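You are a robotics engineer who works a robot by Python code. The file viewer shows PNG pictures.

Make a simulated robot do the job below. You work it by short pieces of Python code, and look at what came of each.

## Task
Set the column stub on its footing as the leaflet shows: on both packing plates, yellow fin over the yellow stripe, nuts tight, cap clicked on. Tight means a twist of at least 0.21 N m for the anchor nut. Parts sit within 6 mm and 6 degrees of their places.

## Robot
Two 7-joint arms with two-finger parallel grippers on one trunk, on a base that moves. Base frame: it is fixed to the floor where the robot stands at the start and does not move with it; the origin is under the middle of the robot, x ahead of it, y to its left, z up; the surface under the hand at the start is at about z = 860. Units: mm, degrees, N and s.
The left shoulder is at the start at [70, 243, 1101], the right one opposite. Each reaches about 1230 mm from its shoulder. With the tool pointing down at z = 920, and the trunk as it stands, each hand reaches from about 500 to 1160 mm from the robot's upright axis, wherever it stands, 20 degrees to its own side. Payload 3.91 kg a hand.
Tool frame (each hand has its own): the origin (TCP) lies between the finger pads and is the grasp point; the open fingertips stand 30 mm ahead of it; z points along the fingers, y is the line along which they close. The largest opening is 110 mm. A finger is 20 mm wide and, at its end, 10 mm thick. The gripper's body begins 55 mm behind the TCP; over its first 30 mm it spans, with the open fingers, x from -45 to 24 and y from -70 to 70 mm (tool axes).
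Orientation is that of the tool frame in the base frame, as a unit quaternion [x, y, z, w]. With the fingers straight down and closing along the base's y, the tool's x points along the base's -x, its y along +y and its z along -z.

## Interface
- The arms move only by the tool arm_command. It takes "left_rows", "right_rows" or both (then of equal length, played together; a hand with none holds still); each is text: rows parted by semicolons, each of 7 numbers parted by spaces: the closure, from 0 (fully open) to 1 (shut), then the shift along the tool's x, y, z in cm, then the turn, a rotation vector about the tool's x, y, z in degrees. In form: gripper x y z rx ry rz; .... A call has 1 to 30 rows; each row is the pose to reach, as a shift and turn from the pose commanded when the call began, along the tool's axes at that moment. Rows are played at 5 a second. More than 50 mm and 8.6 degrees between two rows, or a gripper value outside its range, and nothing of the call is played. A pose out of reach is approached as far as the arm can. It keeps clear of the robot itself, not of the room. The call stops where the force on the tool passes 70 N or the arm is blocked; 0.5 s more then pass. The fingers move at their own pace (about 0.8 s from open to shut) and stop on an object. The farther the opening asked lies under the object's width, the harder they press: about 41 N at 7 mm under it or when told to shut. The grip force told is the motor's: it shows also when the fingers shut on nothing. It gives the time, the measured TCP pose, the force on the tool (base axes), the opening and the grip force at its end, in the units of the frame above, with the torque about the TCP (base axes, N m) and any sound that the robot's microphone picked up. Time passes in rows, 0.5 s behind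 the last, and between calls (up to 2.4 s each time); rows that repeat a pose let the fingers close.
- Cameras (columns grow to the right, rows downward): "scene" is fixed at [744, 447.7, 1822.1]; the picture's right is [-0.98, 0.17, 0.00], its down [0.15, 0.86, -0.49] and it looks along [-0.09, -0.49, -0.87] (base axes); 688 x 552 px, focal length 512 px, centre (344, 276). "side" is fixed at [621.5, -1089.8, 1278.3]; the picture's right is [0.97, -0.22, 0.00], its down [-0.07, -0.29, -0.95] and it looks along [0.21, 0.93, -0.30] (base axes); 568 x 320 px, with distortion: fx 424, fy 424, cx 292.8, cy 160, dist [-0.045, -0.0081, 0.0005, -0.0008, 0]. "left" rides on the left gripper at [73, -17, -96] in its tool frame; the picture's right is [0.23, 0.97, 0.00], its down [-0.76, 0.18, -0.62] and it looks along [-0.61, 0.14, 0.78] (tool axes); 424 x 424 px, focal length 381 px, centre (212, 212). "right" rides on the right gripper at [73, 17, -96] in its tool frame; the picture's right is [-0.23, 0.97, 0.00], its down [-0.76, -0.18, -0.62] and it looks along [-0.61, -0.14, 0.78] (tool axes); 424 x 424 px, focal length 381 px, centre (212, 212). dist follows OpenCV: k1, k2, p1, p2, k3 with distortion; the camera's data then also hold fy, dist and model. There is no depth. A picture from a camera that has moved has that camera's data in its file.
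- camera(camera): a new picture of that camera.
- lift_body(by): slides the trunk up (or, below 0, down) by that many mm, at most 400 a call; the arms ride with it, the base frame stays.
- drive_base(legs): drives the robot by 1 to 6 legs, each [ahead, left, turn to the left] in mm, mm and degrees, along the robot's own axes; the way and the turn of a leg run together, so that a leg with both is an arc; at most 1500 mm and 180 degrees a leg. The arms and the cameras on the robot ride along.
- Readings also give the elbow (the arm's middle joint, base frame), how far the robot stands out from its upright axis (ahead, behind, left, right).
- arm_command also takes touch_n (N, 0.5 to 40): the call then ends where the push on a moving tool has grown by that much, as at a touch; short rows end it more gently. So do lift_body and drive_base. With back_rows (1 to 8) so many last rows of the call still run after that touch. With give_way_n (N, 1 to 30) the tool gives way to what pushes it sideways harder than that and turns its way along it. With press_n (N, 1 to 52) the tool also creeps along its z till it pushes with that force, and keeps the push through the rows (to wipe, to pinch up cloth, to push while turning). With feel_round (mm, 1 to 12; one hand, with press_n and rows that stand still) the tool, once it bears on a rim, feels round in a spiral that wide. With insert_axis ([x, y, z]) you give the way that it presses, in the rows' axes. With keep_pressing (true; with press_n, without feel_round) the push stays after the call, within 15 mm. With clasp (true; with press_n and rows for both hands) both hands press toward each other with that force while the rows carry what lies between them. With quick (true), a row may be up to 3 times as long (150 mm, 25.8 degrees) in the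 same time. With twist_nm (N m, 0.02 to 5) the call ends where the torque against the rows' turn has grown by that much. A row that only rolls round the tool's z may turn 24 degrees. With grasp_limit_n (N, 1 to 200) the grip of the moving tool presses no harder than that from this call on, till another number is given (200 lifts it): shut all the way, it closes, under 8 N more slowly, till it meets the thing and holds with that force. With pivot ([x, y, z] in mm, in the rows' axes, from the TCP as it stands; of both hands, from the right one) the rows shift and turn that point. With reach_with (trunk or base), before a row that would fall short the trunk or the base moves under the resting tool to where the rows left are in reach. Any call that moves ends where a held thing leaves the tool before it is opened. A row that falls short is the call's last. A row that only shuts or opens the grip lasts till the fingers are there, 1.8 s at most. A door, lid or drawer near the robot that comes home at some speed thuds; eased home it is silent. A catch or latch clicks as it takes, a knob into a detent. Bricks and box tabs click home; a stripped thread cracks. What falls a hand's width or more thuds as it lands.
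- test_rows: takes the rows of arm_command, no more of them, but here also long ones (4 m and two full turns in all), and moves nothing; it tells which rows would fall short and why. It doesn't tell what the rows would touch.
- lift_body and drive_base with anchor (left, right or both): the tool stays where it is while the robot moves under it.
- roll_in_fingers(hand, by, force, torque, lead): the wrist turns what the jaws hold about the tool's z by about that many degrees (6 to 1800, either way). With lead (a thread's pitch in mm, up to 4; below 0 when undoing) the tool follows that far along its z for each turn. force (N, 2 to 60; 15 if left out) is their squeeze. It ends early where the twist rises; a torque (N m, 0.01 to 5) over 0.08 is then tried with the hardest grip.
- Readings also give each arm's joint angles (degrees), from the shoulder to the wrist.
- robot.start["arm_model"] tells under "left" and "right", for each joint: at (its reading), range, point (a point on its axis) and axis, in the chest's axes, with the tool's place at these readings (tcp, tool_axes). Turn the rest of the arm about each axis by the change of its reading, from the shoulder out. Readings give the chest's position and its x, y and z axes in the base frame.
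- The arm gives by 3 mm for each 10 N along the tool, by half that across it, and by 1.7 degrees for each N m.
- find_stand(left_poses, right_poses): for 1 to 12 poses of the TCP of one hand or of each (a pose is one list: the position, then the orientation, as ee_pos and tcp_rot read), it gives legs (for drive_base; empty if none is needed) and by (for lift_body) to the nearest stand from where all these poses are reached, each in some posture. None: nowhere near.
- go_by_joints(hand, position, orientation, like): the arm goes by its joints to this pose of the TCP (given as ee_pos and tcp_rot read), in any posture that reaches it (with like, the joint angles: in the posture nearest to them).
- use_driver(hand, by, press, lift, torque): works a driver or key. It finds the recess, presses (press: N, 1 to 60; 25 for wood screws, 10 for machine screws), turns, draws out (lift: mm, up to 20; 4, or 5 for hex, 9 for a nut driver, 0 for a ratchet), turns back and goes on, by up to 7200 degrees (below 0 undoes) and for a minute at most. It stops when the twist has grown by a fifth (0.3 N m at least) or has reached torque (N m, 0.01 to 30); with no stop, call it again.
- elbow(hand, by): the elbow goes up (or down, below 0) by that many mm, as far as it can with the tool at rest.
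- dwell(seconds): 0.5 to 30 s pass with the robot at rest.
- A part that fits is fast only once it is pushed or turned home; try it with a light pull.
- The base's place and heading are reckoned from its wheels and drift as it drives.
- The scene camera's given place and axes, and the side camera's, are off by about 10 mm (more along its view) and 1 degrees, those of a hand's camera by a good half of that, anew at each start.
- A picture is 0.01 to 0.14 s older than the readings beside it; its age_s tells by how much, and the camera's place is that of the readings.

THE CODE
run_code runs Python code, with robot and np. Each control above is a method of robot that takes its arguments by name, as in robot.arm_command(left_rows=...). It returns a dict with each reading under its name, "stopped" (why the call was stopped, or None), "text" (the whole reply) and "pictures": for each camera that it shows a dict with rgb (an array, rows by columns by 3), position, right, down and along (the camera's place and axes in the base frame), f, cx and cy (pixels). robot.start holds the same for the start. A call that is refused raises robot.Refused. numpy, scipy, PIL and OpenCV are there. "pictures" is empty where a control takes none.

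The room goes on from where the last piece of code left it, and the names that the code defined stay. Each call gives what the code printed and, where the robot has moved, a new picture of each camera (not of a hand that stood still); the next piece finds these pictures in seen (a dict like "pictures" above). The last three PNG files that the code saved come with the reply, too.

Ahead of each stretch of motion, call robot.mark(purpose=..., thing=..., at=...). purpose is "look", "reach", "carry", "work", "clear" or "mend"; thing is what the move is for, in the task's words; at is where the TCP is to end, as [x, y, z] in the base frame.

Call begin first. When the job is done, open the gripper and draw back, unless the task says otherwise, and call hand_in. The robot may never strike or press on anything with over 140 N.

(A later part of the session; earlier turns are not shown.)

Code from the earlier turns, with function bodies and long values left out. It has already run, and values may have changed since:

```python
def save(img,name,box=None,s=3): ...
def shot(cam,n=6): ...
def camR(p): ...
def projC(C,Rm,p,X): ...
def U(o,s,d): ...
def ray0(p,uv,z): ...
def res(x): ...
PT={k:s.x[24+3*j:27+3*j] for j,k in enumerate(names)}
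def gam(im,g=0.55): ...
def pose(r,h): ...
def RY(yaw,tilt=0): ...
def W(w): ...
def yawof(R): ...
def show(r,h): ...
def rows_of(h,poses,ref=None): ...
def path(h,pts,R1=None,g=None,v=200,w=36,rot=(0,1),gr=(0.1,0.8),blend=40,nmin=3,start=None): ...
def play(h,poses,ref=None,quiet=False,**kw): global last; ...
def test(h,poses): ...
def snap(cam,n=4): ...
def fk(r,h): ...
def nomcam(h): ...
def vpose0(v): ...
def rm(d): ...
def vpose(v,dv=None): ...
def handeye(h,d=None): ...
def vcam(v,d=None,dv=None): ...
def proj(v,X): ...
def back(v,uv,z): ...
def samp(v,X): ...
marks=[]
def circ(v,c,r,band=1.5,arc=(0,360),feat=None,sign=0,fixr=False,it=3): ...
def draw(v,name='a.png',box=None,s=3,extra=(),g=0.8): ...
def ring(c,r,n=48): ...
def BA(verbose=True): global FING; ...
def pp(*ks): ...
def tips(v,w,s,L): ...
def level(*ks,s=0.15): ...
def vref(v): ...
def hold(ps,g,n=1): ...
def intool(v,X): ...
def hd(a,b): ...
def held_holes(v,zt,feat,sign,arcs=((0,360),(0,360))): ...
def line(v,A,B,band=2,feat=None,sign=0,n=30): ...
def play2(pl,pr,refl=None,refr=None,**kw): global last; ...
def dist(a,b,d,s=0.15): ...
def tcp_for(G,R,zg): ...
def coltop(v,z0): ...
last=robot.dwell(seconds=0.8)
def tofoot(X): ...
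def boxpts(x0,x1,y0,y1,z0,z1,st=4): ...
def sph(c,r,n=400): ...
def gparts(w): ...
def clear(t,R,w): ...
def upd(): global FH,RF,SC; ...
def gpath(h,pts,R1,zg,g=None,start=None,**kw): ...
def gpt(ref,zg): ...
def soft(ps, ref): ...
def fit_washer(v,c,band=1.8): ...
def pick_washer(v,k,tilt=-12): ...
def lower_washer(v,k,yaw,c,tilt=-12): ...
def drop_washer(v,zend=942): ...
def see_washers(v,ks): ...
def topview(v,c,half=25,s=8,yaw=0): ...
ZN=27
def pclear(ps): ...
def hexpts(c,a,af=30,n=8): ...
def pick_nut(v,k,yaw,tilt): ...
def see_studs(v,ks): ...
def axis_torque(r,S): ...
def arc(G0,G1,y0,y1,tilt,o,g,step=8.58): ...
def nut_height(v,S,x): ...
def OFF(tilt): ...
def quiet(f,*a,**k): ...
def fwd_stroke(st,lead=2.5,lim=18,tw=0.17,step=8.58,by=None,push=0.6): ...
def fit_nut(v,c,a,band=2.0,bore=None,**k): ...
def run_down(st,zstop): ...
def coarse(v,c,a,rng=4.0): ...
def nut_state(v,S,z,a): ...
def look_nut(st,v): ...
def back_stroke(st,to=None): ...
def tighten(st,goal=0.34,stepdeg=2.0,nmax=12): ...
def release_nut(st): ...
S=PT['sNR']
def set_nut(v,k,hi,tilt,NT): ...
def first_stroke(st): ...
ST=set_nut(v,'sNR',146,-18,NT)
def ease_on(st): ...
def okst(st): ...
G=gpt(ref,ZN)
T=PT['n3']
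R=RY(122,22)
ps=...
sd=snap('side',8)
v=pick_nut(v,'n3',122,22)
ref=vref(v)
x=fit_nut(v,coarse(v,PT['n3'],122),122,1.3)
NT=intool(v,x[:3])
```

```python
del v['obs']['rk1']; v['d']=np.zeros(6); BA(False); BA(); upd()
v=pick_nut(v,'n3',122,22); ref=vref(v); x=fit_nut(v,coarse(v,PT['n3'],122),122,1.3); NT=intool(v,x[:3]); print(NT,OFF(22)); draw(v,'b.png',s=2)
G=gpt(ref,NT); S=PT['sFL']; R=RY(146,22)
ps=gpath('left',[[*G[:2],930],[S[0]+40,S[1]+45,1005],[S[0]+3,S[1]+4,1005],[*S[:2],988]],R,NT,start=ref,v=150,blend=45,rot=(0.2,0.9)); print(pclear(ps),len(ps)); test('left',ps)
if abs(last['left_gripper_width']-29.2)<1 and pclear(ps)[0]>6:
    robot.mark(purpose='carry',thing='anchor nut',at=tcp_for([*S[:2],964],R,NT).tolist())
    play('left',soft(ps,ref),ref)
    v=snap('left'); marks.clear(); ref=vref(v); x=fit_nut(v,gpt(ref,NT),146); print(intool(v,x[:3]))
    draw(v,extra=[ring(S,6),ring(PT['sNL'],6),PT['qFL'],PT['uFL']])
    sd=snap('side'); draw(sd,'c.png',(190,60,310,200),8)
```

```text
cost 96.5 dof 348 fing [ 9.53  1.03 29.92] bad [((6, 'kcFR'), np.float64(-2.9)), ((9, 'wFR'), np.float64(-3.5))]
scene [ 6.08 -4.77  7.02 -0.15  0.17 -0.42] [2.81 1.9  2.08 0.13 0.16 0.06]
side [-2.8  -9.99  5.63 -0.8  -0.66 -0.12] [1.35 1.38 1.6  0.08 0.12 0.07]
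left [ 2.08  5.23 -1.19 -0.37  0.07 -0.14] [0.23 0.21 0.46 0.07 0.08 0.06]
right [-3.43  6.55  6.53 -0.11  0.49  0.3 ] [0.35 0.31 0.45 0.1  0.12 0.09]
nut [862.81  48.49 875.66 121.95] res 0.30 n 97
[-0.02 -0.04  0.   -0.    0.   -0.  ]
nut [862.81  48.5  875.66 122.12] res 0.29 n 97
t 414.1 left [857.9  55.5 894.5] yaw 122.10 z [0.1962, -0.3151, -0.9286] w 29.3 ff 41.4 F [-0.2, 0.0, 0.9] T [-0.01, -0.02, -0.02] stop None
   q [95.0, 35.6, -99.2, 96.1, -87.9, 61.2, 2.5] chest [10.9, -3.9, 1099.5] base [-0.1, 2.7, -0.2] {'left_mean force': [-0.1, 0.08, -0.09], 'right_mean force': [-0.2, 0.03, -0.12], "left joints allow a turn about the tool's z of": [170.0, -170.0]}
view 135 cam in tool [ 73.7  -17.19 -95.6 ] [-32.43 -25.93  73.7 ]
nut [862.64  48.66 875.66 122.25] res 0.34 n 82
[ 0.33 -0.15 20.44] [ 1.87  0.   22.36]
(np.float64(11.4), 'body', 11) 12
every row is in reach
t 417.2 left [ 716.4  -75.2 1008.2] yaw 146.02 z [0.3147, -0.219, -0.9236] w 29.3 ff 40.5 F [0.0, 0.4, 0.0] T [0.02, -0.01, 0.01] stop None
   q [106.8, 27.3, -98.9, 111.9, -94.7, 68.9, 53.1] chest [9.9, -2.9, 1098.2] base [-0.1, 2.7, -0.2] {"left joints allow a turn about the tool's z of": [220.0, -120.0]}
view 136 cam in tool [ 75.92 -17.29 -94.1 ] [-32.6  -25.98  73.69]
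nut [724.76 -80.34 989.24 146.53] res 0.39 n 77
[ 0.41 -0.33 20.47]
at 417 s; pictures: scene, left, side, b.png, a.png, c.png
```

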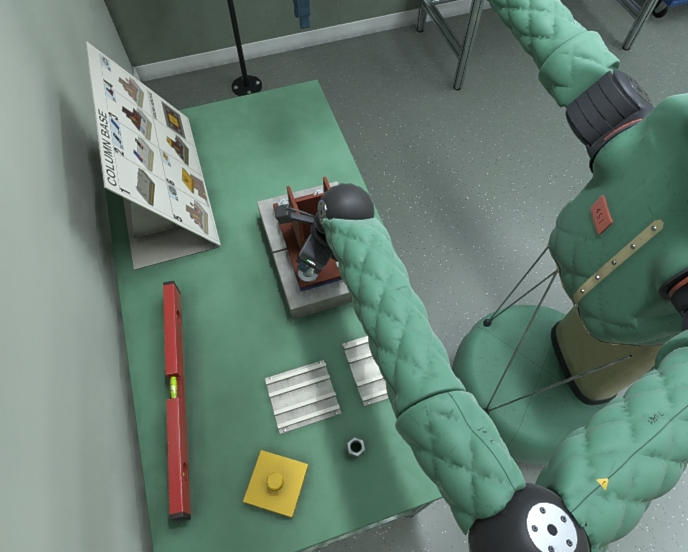

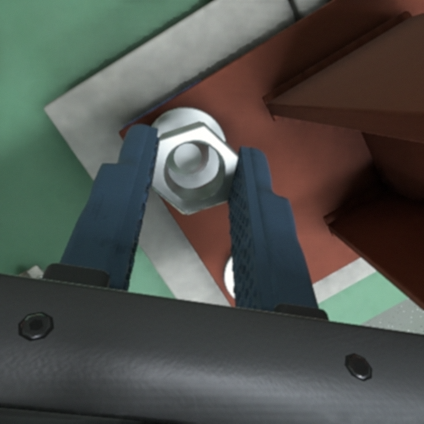

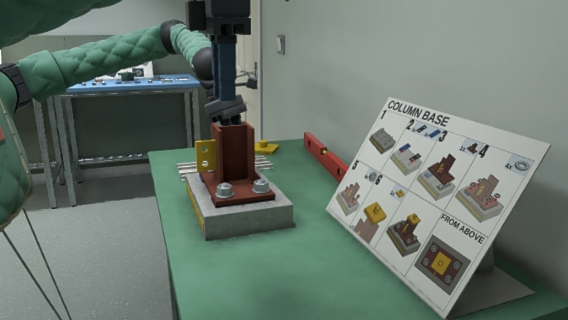

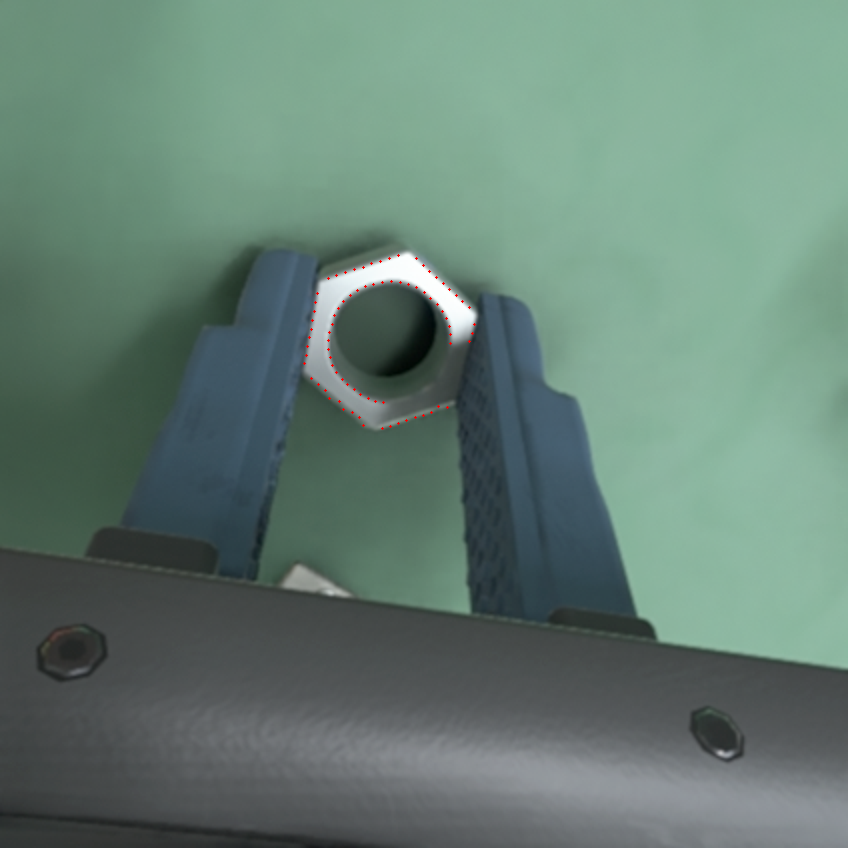

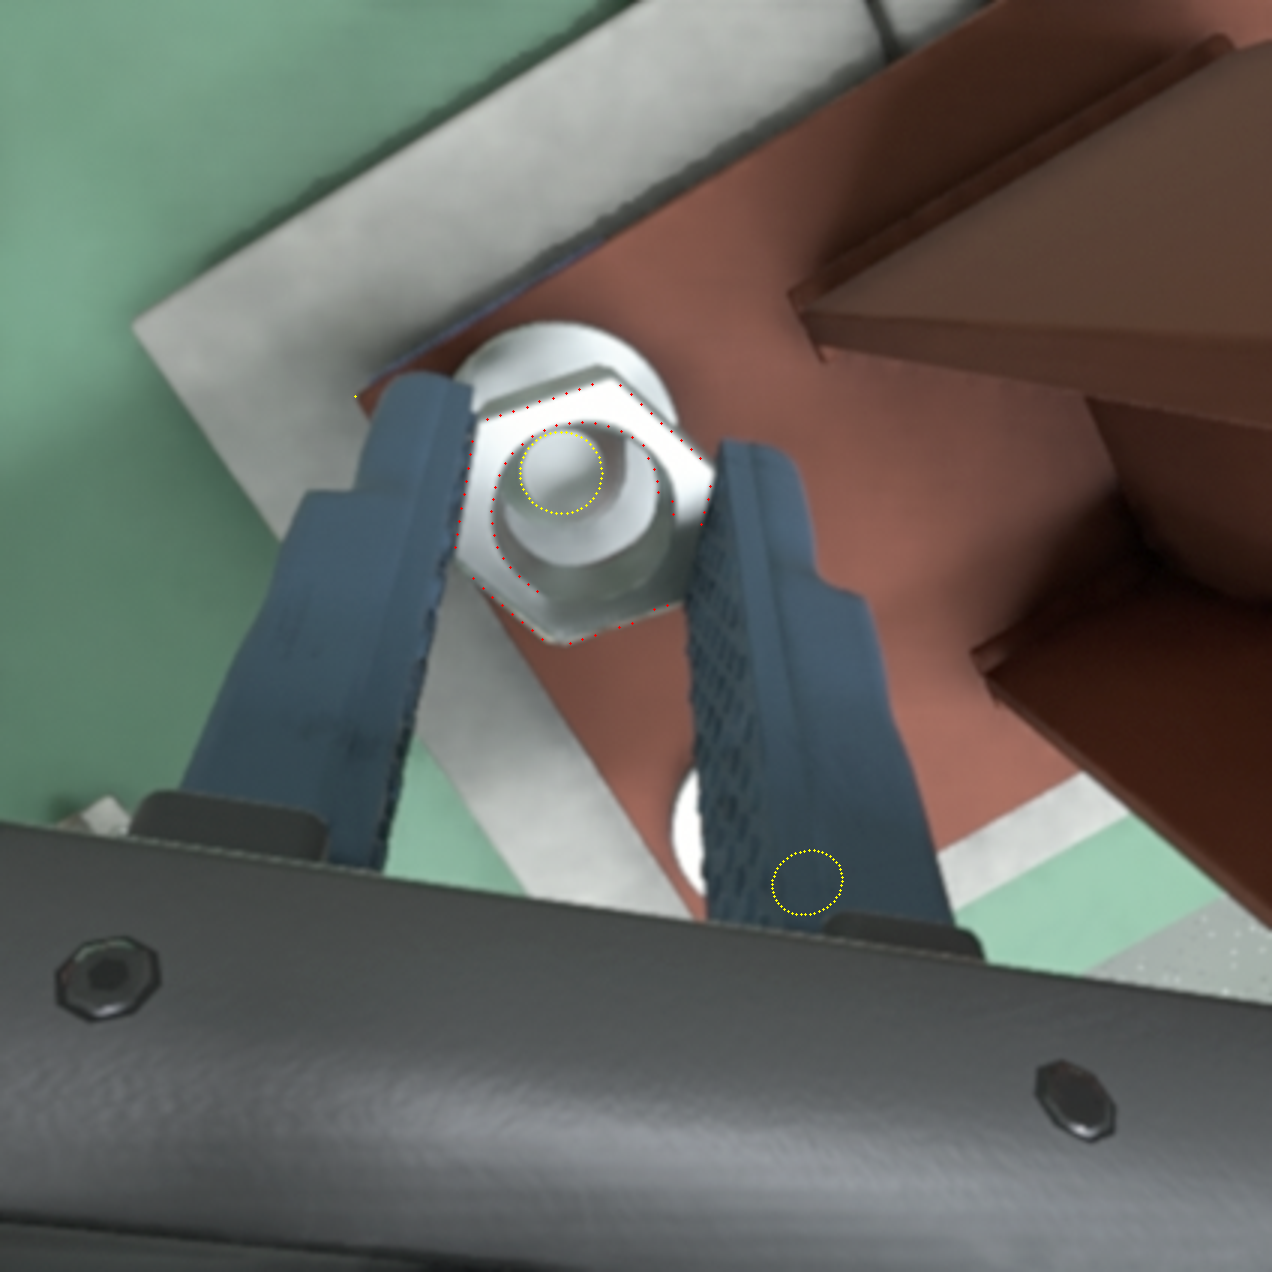

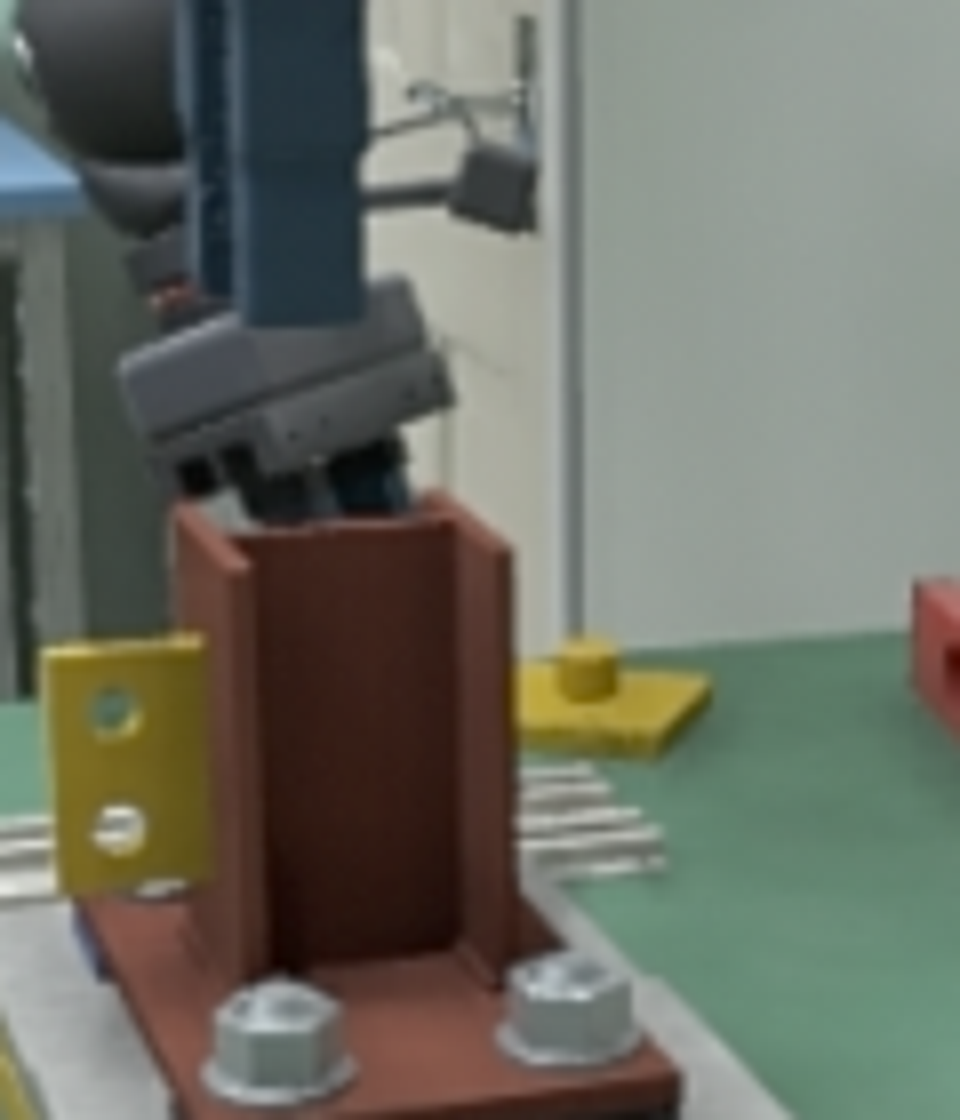

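```python
v['obs']=U((0,0),3,dict(fFL=(131,325),qFL=(357,396),sFL=(560,472)))
BA(False); upd(); print(v['d']); assert np.abs(v['d'][:3]).max()<2
def set_nut2(v,k,hi,tilt,NT):
    ref=vref(v); x=fit_nut(v,gpt(ref,NT),hi,1.3); NT=(NT+intool(v,x[:3]))/2; S=PT[k].copy(); R=RY(hi,tilt)
    ps=gpath('left',[[*S[:2],979],[*S[:2],958]],R,NT,start=ref,v=18,blend=4,rot=(0,0.4)); print(pclear(ps)); assert pclear(ps)[0]>6
    robot.mark(purpose='carry',thing='anchor nut',at=tcp_for([*S[:2],964.5],R,NT).tolist())
    play('left',ps,ref,touch_n=10)
    v=snap('left'); ref=vref(v); G=gpt(ref,NT); x=fit_nut(v,G,hi,1.3); print('G',G,S,intool(v,x[:3]))
    return dict(S=S,hi=hi,lo=hi-120,tilt=tilt,z=964.9,zm=G[2],a=hi,NT=NT,G=G,v=v,bias=np.zeros(3),end=np.zeros(3),n=0)
ST=set_nut2(v,'sFL',146,22,NT); draw(ST['v'],s=2,extra=[ring(ST['S'],6)])
```

```text
[-0.16  0.05  0.19  0.02  0.    0.02]
nut [724.58 -80.28 989.43 146.65] res 0.37 n 77
(np.float64(10.3), 'body', 0)
t 419.9 left [717.8 -75.2 983.9] yaw 145.91 z [0.3125, -0.2069, -0.9271] w 29.3 ff 41.4 F [-1.0, -1.4, 1.5] T [-0.02, 0.07, -0.04] stop stopped in row 11 (left hand): the force on the tool changed by as much as was asked; the commanded pose now lies on the row's line, as far along as the tool got
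   q [105.3, 27.1, -99.9, 112.0, -96.6, 68.4, 53.5] chest [9.6, -3.1, 1098.1] base [-0.1, 2.7, -0.2] {"left joints allow a turn about the tool's z of": [220.0, -120.0], 'stopped in row 11 (left hand)': "the force on the tool changed by as much as was asked; the commanded pose now lies on the row's line, as far along as the tool got"}
view 138 cam in tool [ 73.2  -17.87 -95.88] [-32.56 -25.77  73.66]
nut [724.99 -79.29 965.16 145.5 ] res 0.21 n 86
G [724.96 -79.23 965.16] [725.69 -79.42 958.38] [ 0.42 -0.21 20.48]
at 420 s; pictures: scene, left, side, a.png
```

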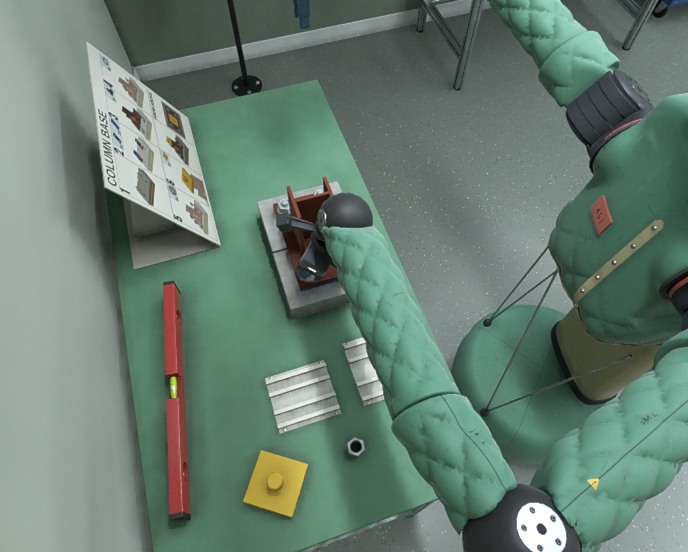

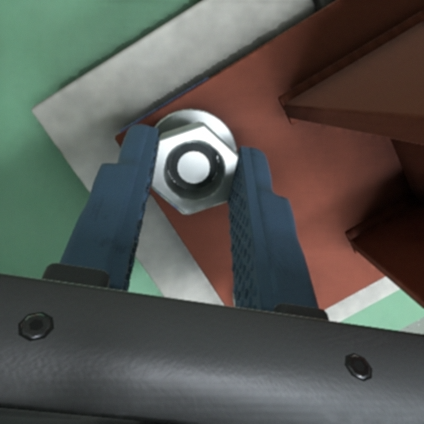

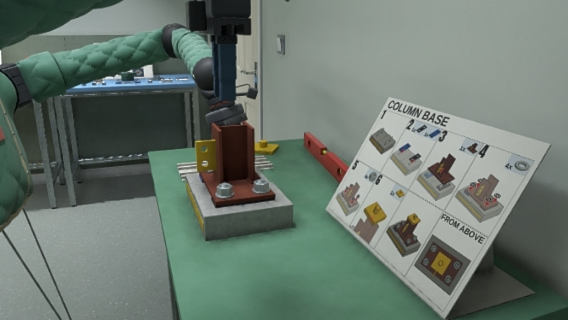

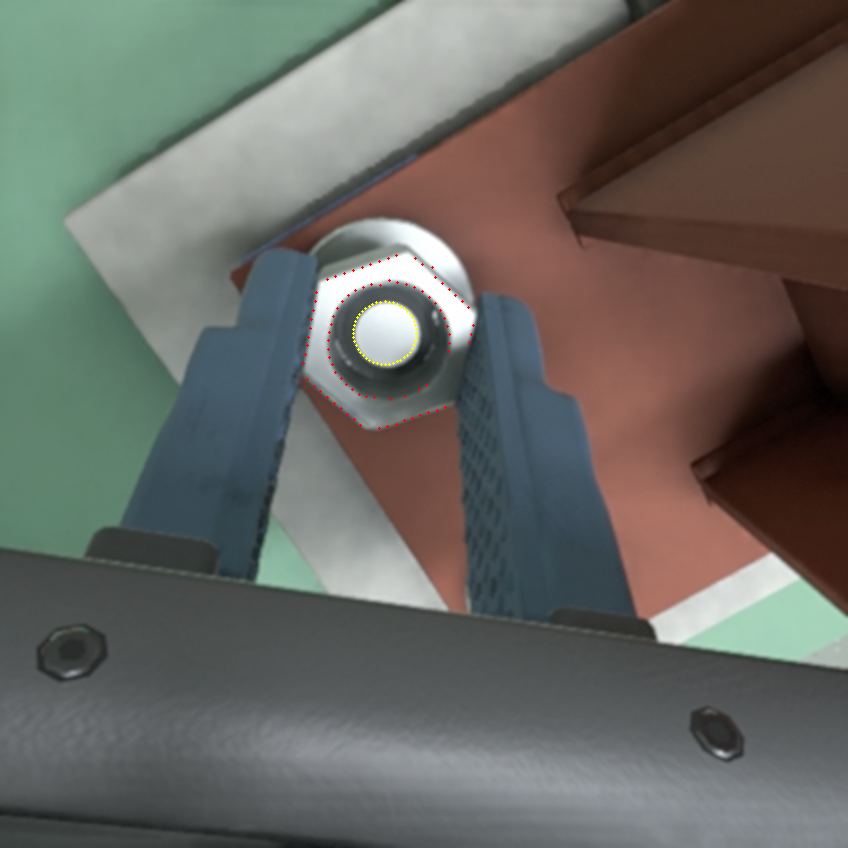

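```python
def scale_z(v,x):
    C,_=vcam(v); c,r,e,n=circ(v,x[:3],10.8,band=0.8,feat=[1,1,1],sign=1); return C[2],r/(C[2]-x[2])
x=fit_nut(ST['v'],ST['G'],146,1.3); Cz,k_=scale_z(ST['v'],x); RB=k_*(Cz-965.0); print(RB)
def look_nut(st,v):
    S=st['S']; o=OFF(st['tilt']); x,_,_=quiet(nut_state,v,S,st['z'],st['a'])
    try: Cz,k_=scale_z(v,x); z=Cz-RB/k_
    except Exception: z=st['z']
    yh=yawof(vref(v)[1]); yh+=360*(yh<-90); st.update(v=v,zm=z,e=x[:3]-gpt(vref(v),o),da=x[3]-yh)
def fwd_stroke(st,lead=2.5,lim=18,tw=0.17,push=0.6):
    S,tilt=st['S'],st['tilt']; o=OFF(tilt); cmd=st['cmd']; da=st['da']; y0=st['a']+(np.clip(da,-6,6) if abs(da)>2 else 0); y1=st['lo']
    G0=gpt(cmd,o)+np.clip(st['e'],-2,2)*0.6; st['bias']=G0-[*S[:2],st['z']]; dz=lead*(y0-y1)/360; G1=G0-[0,0,dz+push]+st['end']
    R=RY(y0,tilt); ps=[(tcp_for(G0,R,o),R,W(34)),(tcp_for(G0,R,o),R,1.0)]
    robot.mark(purpose='work',thing='anchor nut',at=tcp_for(G1,RY(y1,tilt),o).tolist())
    r=play('left',ps,cmd,quiet=True,grasp_limit_n=lim); cmd=st['cmd']=ps[-1][:2]; t0=axis_torque(r,S); w0=r['left_gripper_width']; F0=r['left_force']
    ps=arc(G0,G1,y0,y1,tilt,o,1.0); r=play('left',ps,cmd,quiet=True,twist_nm=tw)
    v=quiet(snap,'left',2); st['v']=v; ya=yawof(vref(v)[1]); ya+=360*(ya<-90)
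    if r['stopped']: st['cmd']=(tcp_for(gpt(vref(v),o),RY(ya,tilt),o),RY(ya,tilt)); y1=ya; st['bias']=np.zeros(3)
    else: st['cmd']=ps[-1][:2]; st['end']=np.clip(st['end']+0.12*np.array(r['left_force'])*[1,1,0],-3,3)
    st['a']=y1; st['z']-=lead*(y0-y1)/360; st['n']+=1
    print('turn %d t %.1f %.1f->%.1f w %.1f/%.1f Tz %.2f->%.2f'%(st['n'],r['time_s'],y0,ya,w0,r['left_gripper_width'],t0,axis_torque(r,S)),'F',F0,r['left_force'],'T',r['left_wrist_torque'],r['stopped'],{k:x for k,x in r.items() if 'sound' in k or 'heard' in k})
    return r['stopped']
def okst(st): return abs(st['da'])<6 and np.abs(st['e']).max()<4.5 and (abs(st['zm']-st['z'])<3 or st['z']<958) and np.abs(st['bias']).max()<6
first_stroke(ST); sd=snap('side'); draw(sd,'c.png',(190,60,310,200),8); back_stroke(ST)
for i in range(2):
    if okst(ST) and not fwd_stroke(ST,push=1.5): back_stroke(ST)
    else: break
draw(ST['v'],s=2)
```

```text
nut [724.99 -79.29 965.16 145.5 ] res 0.21 n 86
11.036194783026978
(np.float64(10.9), 'body', 0)
t 423.3 left [732.4 -75.9 983.1] yaw 26.15 z [-0.3349, -0.1645, -0.9278] w 29.3 ff 41.1 F [-1.9, -1.9, 4.6] T [-0.29, -0.01, 0.01] stop None
   q [93.1, 22.6, -87.0, 92.7, -65.6, 91.1, -82.8] chest [10.0, -4.4, 1099.2] base [-0.1, 2.7, -0.2] {"left joints allow a turn about the tool's z of": [90.0, -290.0]}
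Tz 0.003947901272234854 [581.7, 416.7, 1132.9]
back t 427.4 z 964.39 (exp 964.07) err [-2.5  -0.08  0.81] dyaw -0.0 F [0.1, -0.4, -0.3]
turn 2 t 431.7 146.0->26.0 w 30.0/29.9 Tz 0.03->0.07 F [-1.5, -0.3, 1.6] [-5.2, -2.6, 4.9] T [0.06, 0.2, 0.07] None {}
back t 436.1 z 964.92 (exp 963.24) err [-0.87  0.29 -0.73] dyaw -0.1 F [0.1, 0.4, 0.1]
turn 3 t 440.4 146.0->25.9 w 29.6/29.5 Tz -0.04->0.04 F [1.7, -0.3, 0.9] [2.2, -2.5, 4.4] T [0.03, -0.08, 0.07] None {}
back t 444.9 z 963.57 (exp 962.40) err [-0.88 -0.71  0.86] dyaw -0.8 F [0.6, 0.7, -0.7]
at 445 s; pictures: scene, left, side, c.png, a.png
```

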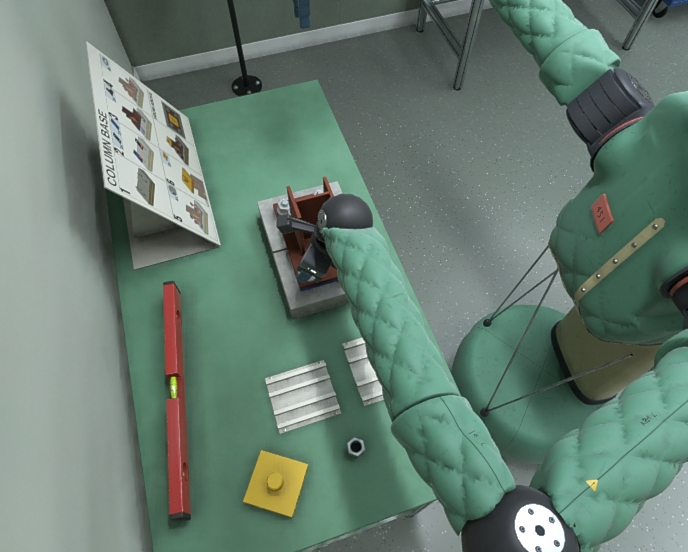

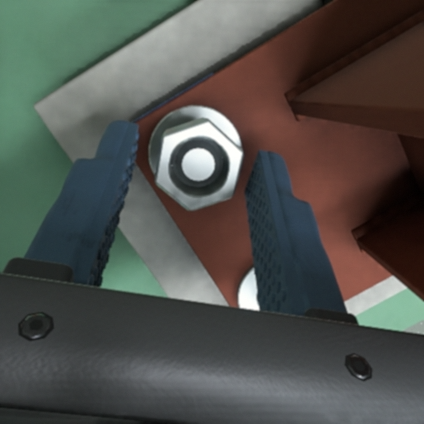

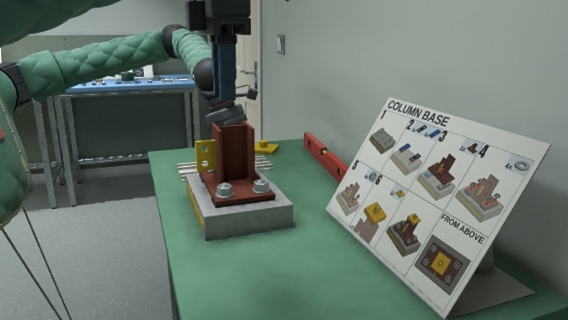

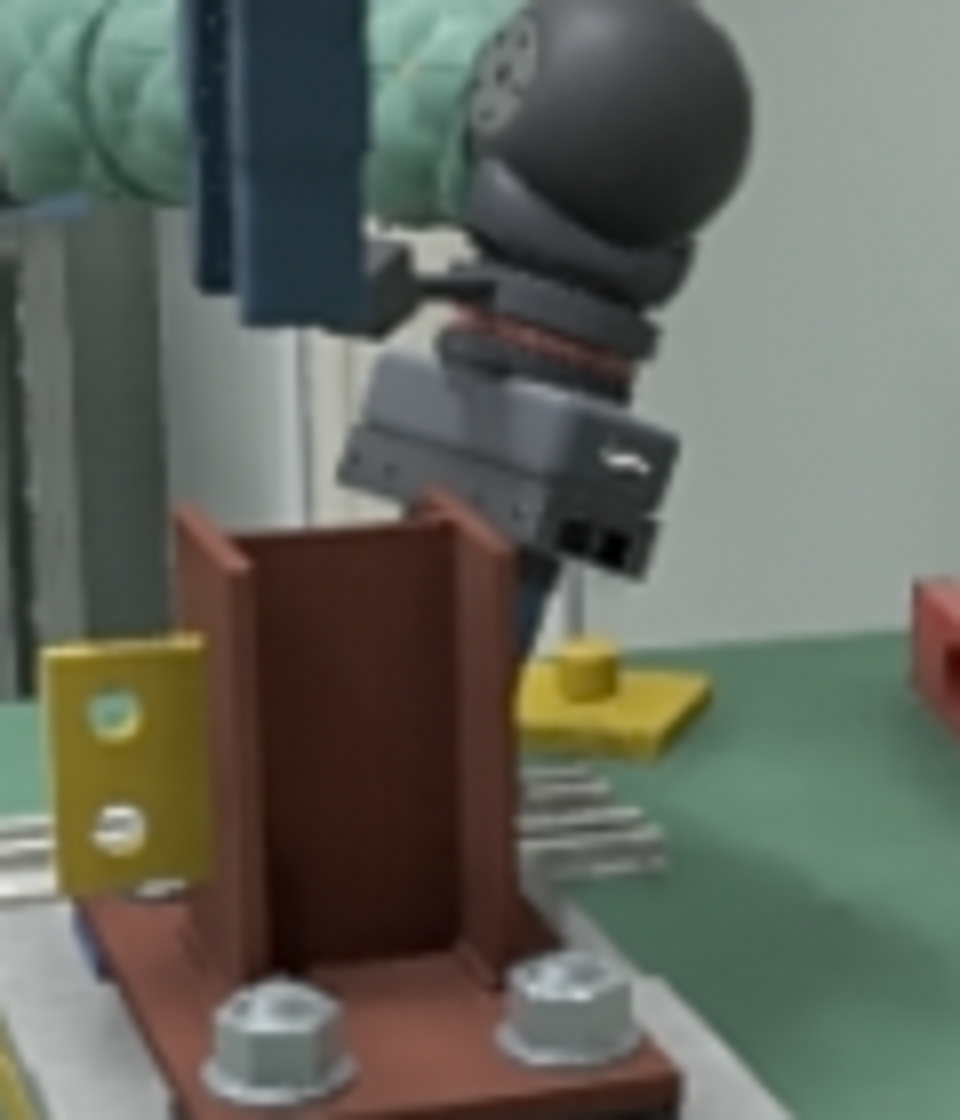

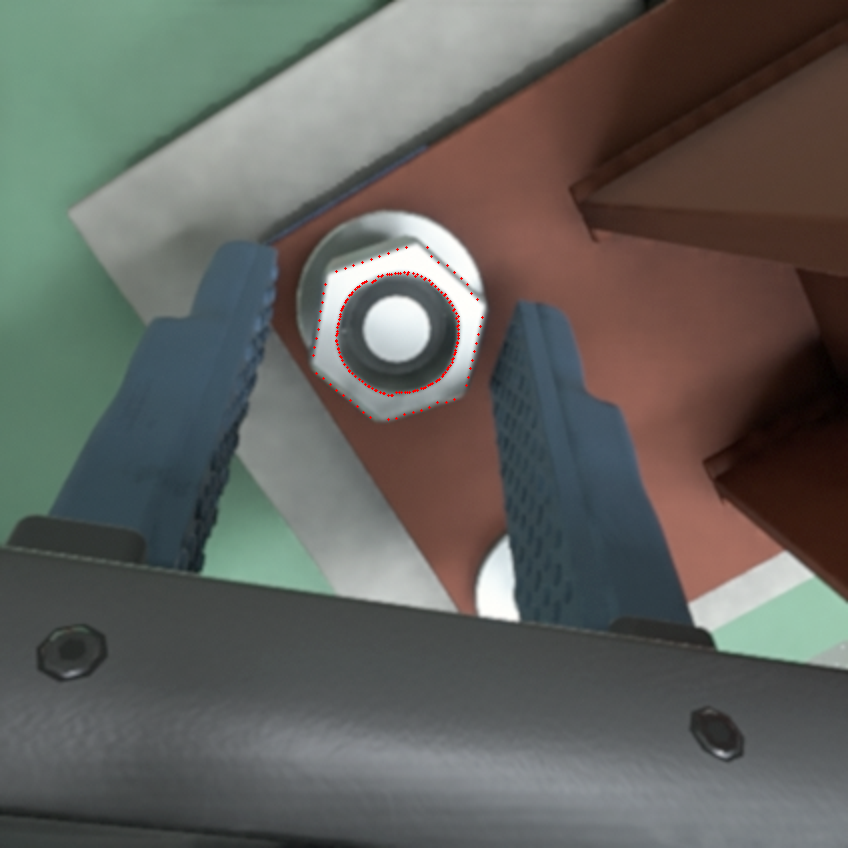

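```python
print(run_down(ST,950.5),ST['bias'],ST['end'],ST['z'])
draw(ST['v'],s=2)
```

```text
turn 4 t 449.5 146.0->26.0 w 29.4/29.7 Tz 0.04->0.03 F [-0.6, -0.5, 1.4] [6.6, 0.8, 1.7] T [0.1, -0.18, 0.05] None {}
back t 453.6 z 962.32 (exp 961.57) err [ 0.86 -0.57 -0.77] dyaw 0.2 F [-0.5, 0.1, -0.2]
turn 5 t 458.1 146.0->26.1 w 29.8/29.8 Tz 0.01->0.00 F [-2.4, -0.7, -0.5] [-0.9, 2.1, 4.7] T [0.1, 0.16, -0.02] None {}
back t 462.6 z 962.12 (exp 960.74) err [ 0.14 -0.72  0.11] dyaw -0.4 F [-0.7, -0.2, -0.4]
turn 6 t 467.1 146.0->26.0 w 29.7/29.7 Tz 0.03->0.01 F [-2.7, -2.0, 0.2] [-1.1, 2.1, 1.8] T [0.0, -0.07, -0.01] None {}
back t 470.7 z 961.55 (exp 959.90) err [-1.42 -0.29 -0.13] dyaw -0.2 F [0.8, 0.2, 0.6]
turn 7 t 475.1 146.0->26.0 w 29.6/29.6 Tz -0.03->0.01 F [-0.1, 2.1, 1.2] [2.8, 1.3, 0.8] T [0.12, -0.11, 0.01] None {}
back t 478.8 z 959.79 (exp 959.07) err [0.34 0.75 1.42] dyaw 0.5 F [0.3, -0.3, -0.2]
turn 8 t 483.2 146.0->26.0 w 29.7/29.6 Tz 0.02->-0.01 F [-1.7, -0.2, 1.1] [-1.9, -2.0, 1.5] T [-0.02, 0.02, 0.0] None {}
back t 487.1 z 958.84 (exp 958.24) err [-0.75 -0.42  0.  ] dyaw 0.1 F [0.5, -0.3, -0.5]
turn 9 t 491.4 146.0->26.0 w 29.7/29.6 Tz -0.04->0.05 F [1.8, -0.2, -0.9] [4.4, 1.5, 0.1] T [0.02, -0.06, 0.06] None {}
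back t 495.9 z 958.67 (exp 957.40) err [ 0.25  0.3  -0.4 ] dyaw -0.1 F [0.7, -0.2, -0.7]
turn 10 t 500.5 146.0->25.7 w 29.8/30.1 Tz 0.01->-0.03 F [-1.0, 2.3, 0.6] [3.7, 1.1, 1.0] T [0.07, -0.06, -0.02] None {}
back t 504.2 z 957.55 (exp 956.57) err [ 0.33 -0.37  0.14] dyaw 0.9 F [-0.4, 0.3, 1.0]
turn 11 t 508.6 146.0->26.1 w 29.6/29.6 Tz -0.03->0.02 F [2.9, 1.8, 1.5] [1.1, 1.3, 1.1] T [0.19, -0.04, 0.01] None {}
back t 512.2 z 957.04 (exp 955.74) err [ 0.89  1.09 -0.28] dyaw 0.8 F [0.1, 0.4, 0.1]
turn 12 t 516.5 146.0->25.7 w 29.7/29.6 Tz -0.01->0.03 F [-1.1, 0.5, 0.5] [-4.3, -3.7, 1.6] T [0.03, 0.18, 0.04] None {}
back t 520.9 z 956.52 (exp 954.90) err [-0.55  0.69 -0.68] dyaw 0.7 F [0.8, 0.4, -0.3]
turn 13 t 525.1 146.0->26.2 w 30.1/30.0 Tz 0.06->-0.01 F [-1.6, -1.6, 0.6] [-0.8, -1.7, 0.5] T [0.06, 0.14, 0.0] None {}
back t 528.8 z 956.23 (exp 954.07) err [-0.76 -0.16  0.48] dyaw 1.8 F [0.7, 0.8, -0.3]
turn 14 t 533.5 146.0->26.1 w 29.5/29.5 Tz 0.03->0.02 F [-2.0, -1.2, 1.9] [4.7, -3.0, 0.9] T [0.05, -0.08, 0.07] None {}
back t 537.7 z 953.90 (exp 953.24) err [-0.45  0.09  0.29] dyaw 0.5 F [0.1, 0.0, 0.0]
turn 15 t 542.3 146.0->26.3 w 29.2/29.2 Tz -0.03->0.03 F [2.5, -0.7, 0.2] [0.0, -2.9, 3.0] T [0.07, -0.04, 0.05] None {}
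back t 546.0 z 953.71 (exp 952.40) err [ 0.67 -1.39  0.68] dyaw 1.3 F [-0.4, -0.3, -0.6]
turn 16 t 548.2 146.0->136.5 w 29.7/29.8 Tz -0.04->-0.17 F [-1.1, 3.7, 0.8] [0.3, 3.5, -0.7] T [-0.1, -0.01, -0.14] stopped in row 3 (left hand): the torque grew by the amount asked; the commanded pose is now the measured one {}
stop [0. 0. 0.] [ 1.36 -0.98  0.  ] 952.3376190663948
at 548 s; pictures: scene, left, side, a.png
```

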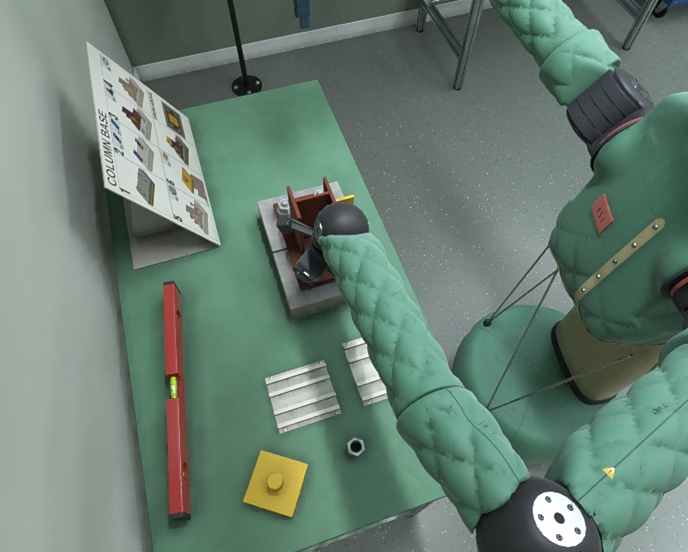

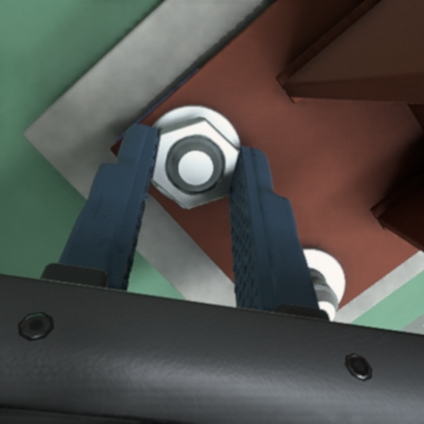

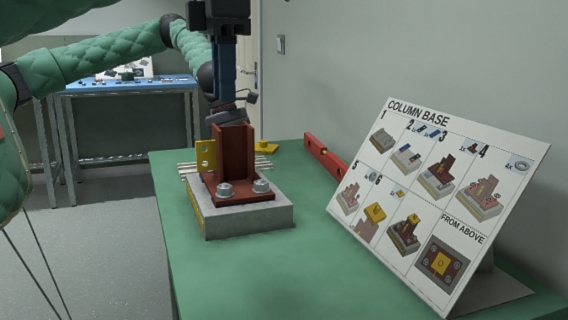

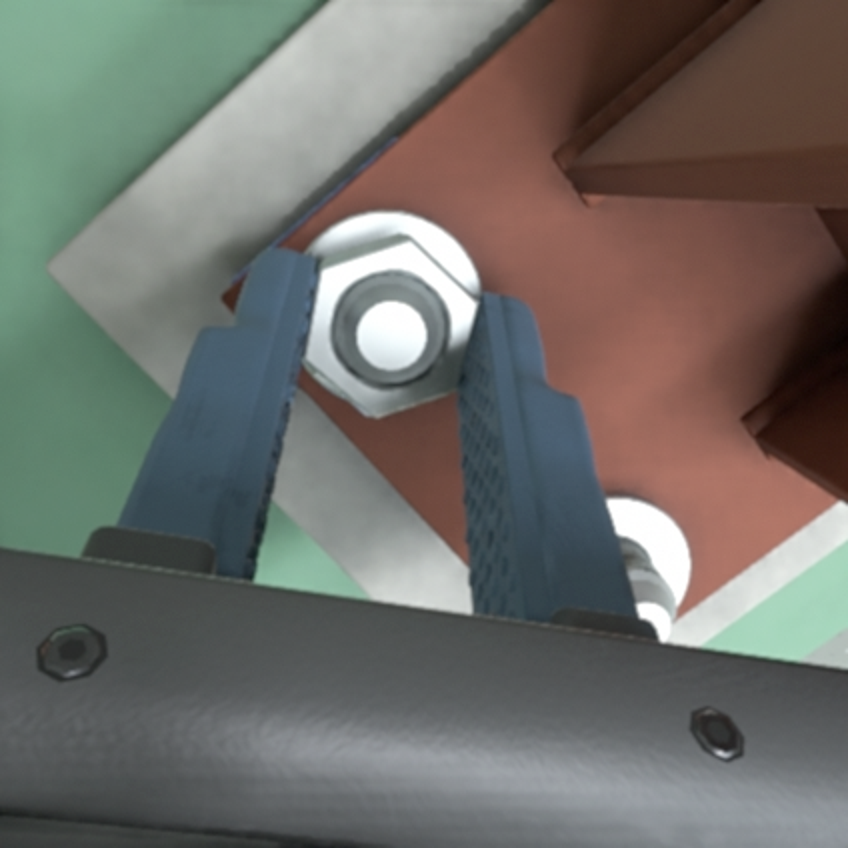

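```python
tighten(ST,goal=0.32,stepdeg=1.2); marks.clear()
if axis_torque(last,ST['S'])>0.3:
    v=release_nut(ST); draw(v,'b.png',s=2)
    ref=vref(v); G=gpt(ref,ZN); T=PT['n4']; R=RY(150,22)
    ps=gpath('left',[[G[0],G[1]+2,995],[T[0],T[1]-30,965],[*T[:2],903]],R,ZN,W(48),start=ref,v=220,blend=45,rot=(0.35,0.92)); print(pclear(ps),len(ps)); assert pclear(ps)[0]>8; test('left',ps)
    robot.mark(purpose='reach',thing='anchor nut',at=tcp_for(T-[0,0,5],R,ZN).tolist())
    play('left',ps,ref); v=snap('left'); marks.clear(); print(last['left_elbow'])
    draw(v,s=2,extra=[hexpts(T,150),ring(T,10.5)])
    sc=snap('scene'); draw(sc,'c.png',(250,160,390,320),7)
```

```text
grip 29.2 39.7 -0.2708967622495153
549.4 cmd 135.3 yaw 136.28 Tz 0.139 [3.1, 0.8, 0.2] [-0.03, 0.01, 0.17] 29.3 39.3 None {}
550.1 cmd 134.1 yaw 135.26 Tz 0.390 [1.6, -0.5, -0.2] [0.13, -0.14, 0.4] 29.3 39.1 None {}
t 550.8 left [718.  -71.2 973.6] yaw 134.61 z [0.259, -0.2617, -0.9297] w 44.1 ff 0.0 F [0.0, -0.3, -0.5] T [0.0, 0.01, -0.02] stop None
   q [108.8, 27.3, -105.7, 111.8, -91.6, 60.5, 40.8] chest [10.2, -3.1, 1102.1] base [-0.1, 2.7, -0.2] {'left_mean force': [0.84, -0.16, -0.3], 'right_mean force': [0.03, -0.31, -0.48], "left joints allow a turn about the tool's z of": [210.0, -130.0]}
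view 171 cam in tool [ 71.99 -16.77 -95.49] [-32.41 -25.85  73.62]
(np.float64(15.3), 'body', 0) 13
every row is in reach
t 553.8 left [684.1 262.7 928.7] yaw 149.93 z [0.328, -0.1858, -0.9262] w 47.2 ff 0.1 F [-1.0, -0.7, -0.1] T [-0.05, 0.0, -0.01] stop None
   q [109.3, 63.1, -111.8, 125.1, -98.2, 62.5, 33.9] chest [9.0, -1.1, 1102.7] base [-0.1, 2.7, -0.2] {"left joints allow a turn about the tool's z of": [200.0, -140.0]}
view 172 cam in tool [ 72.22 -17.79 -95.89] [-32.59 -25.8   73.87]
[333.8, 708.4, 1182.7]
at 554 s; pictures: scene, left, side, b.png, a.png, c.png
```

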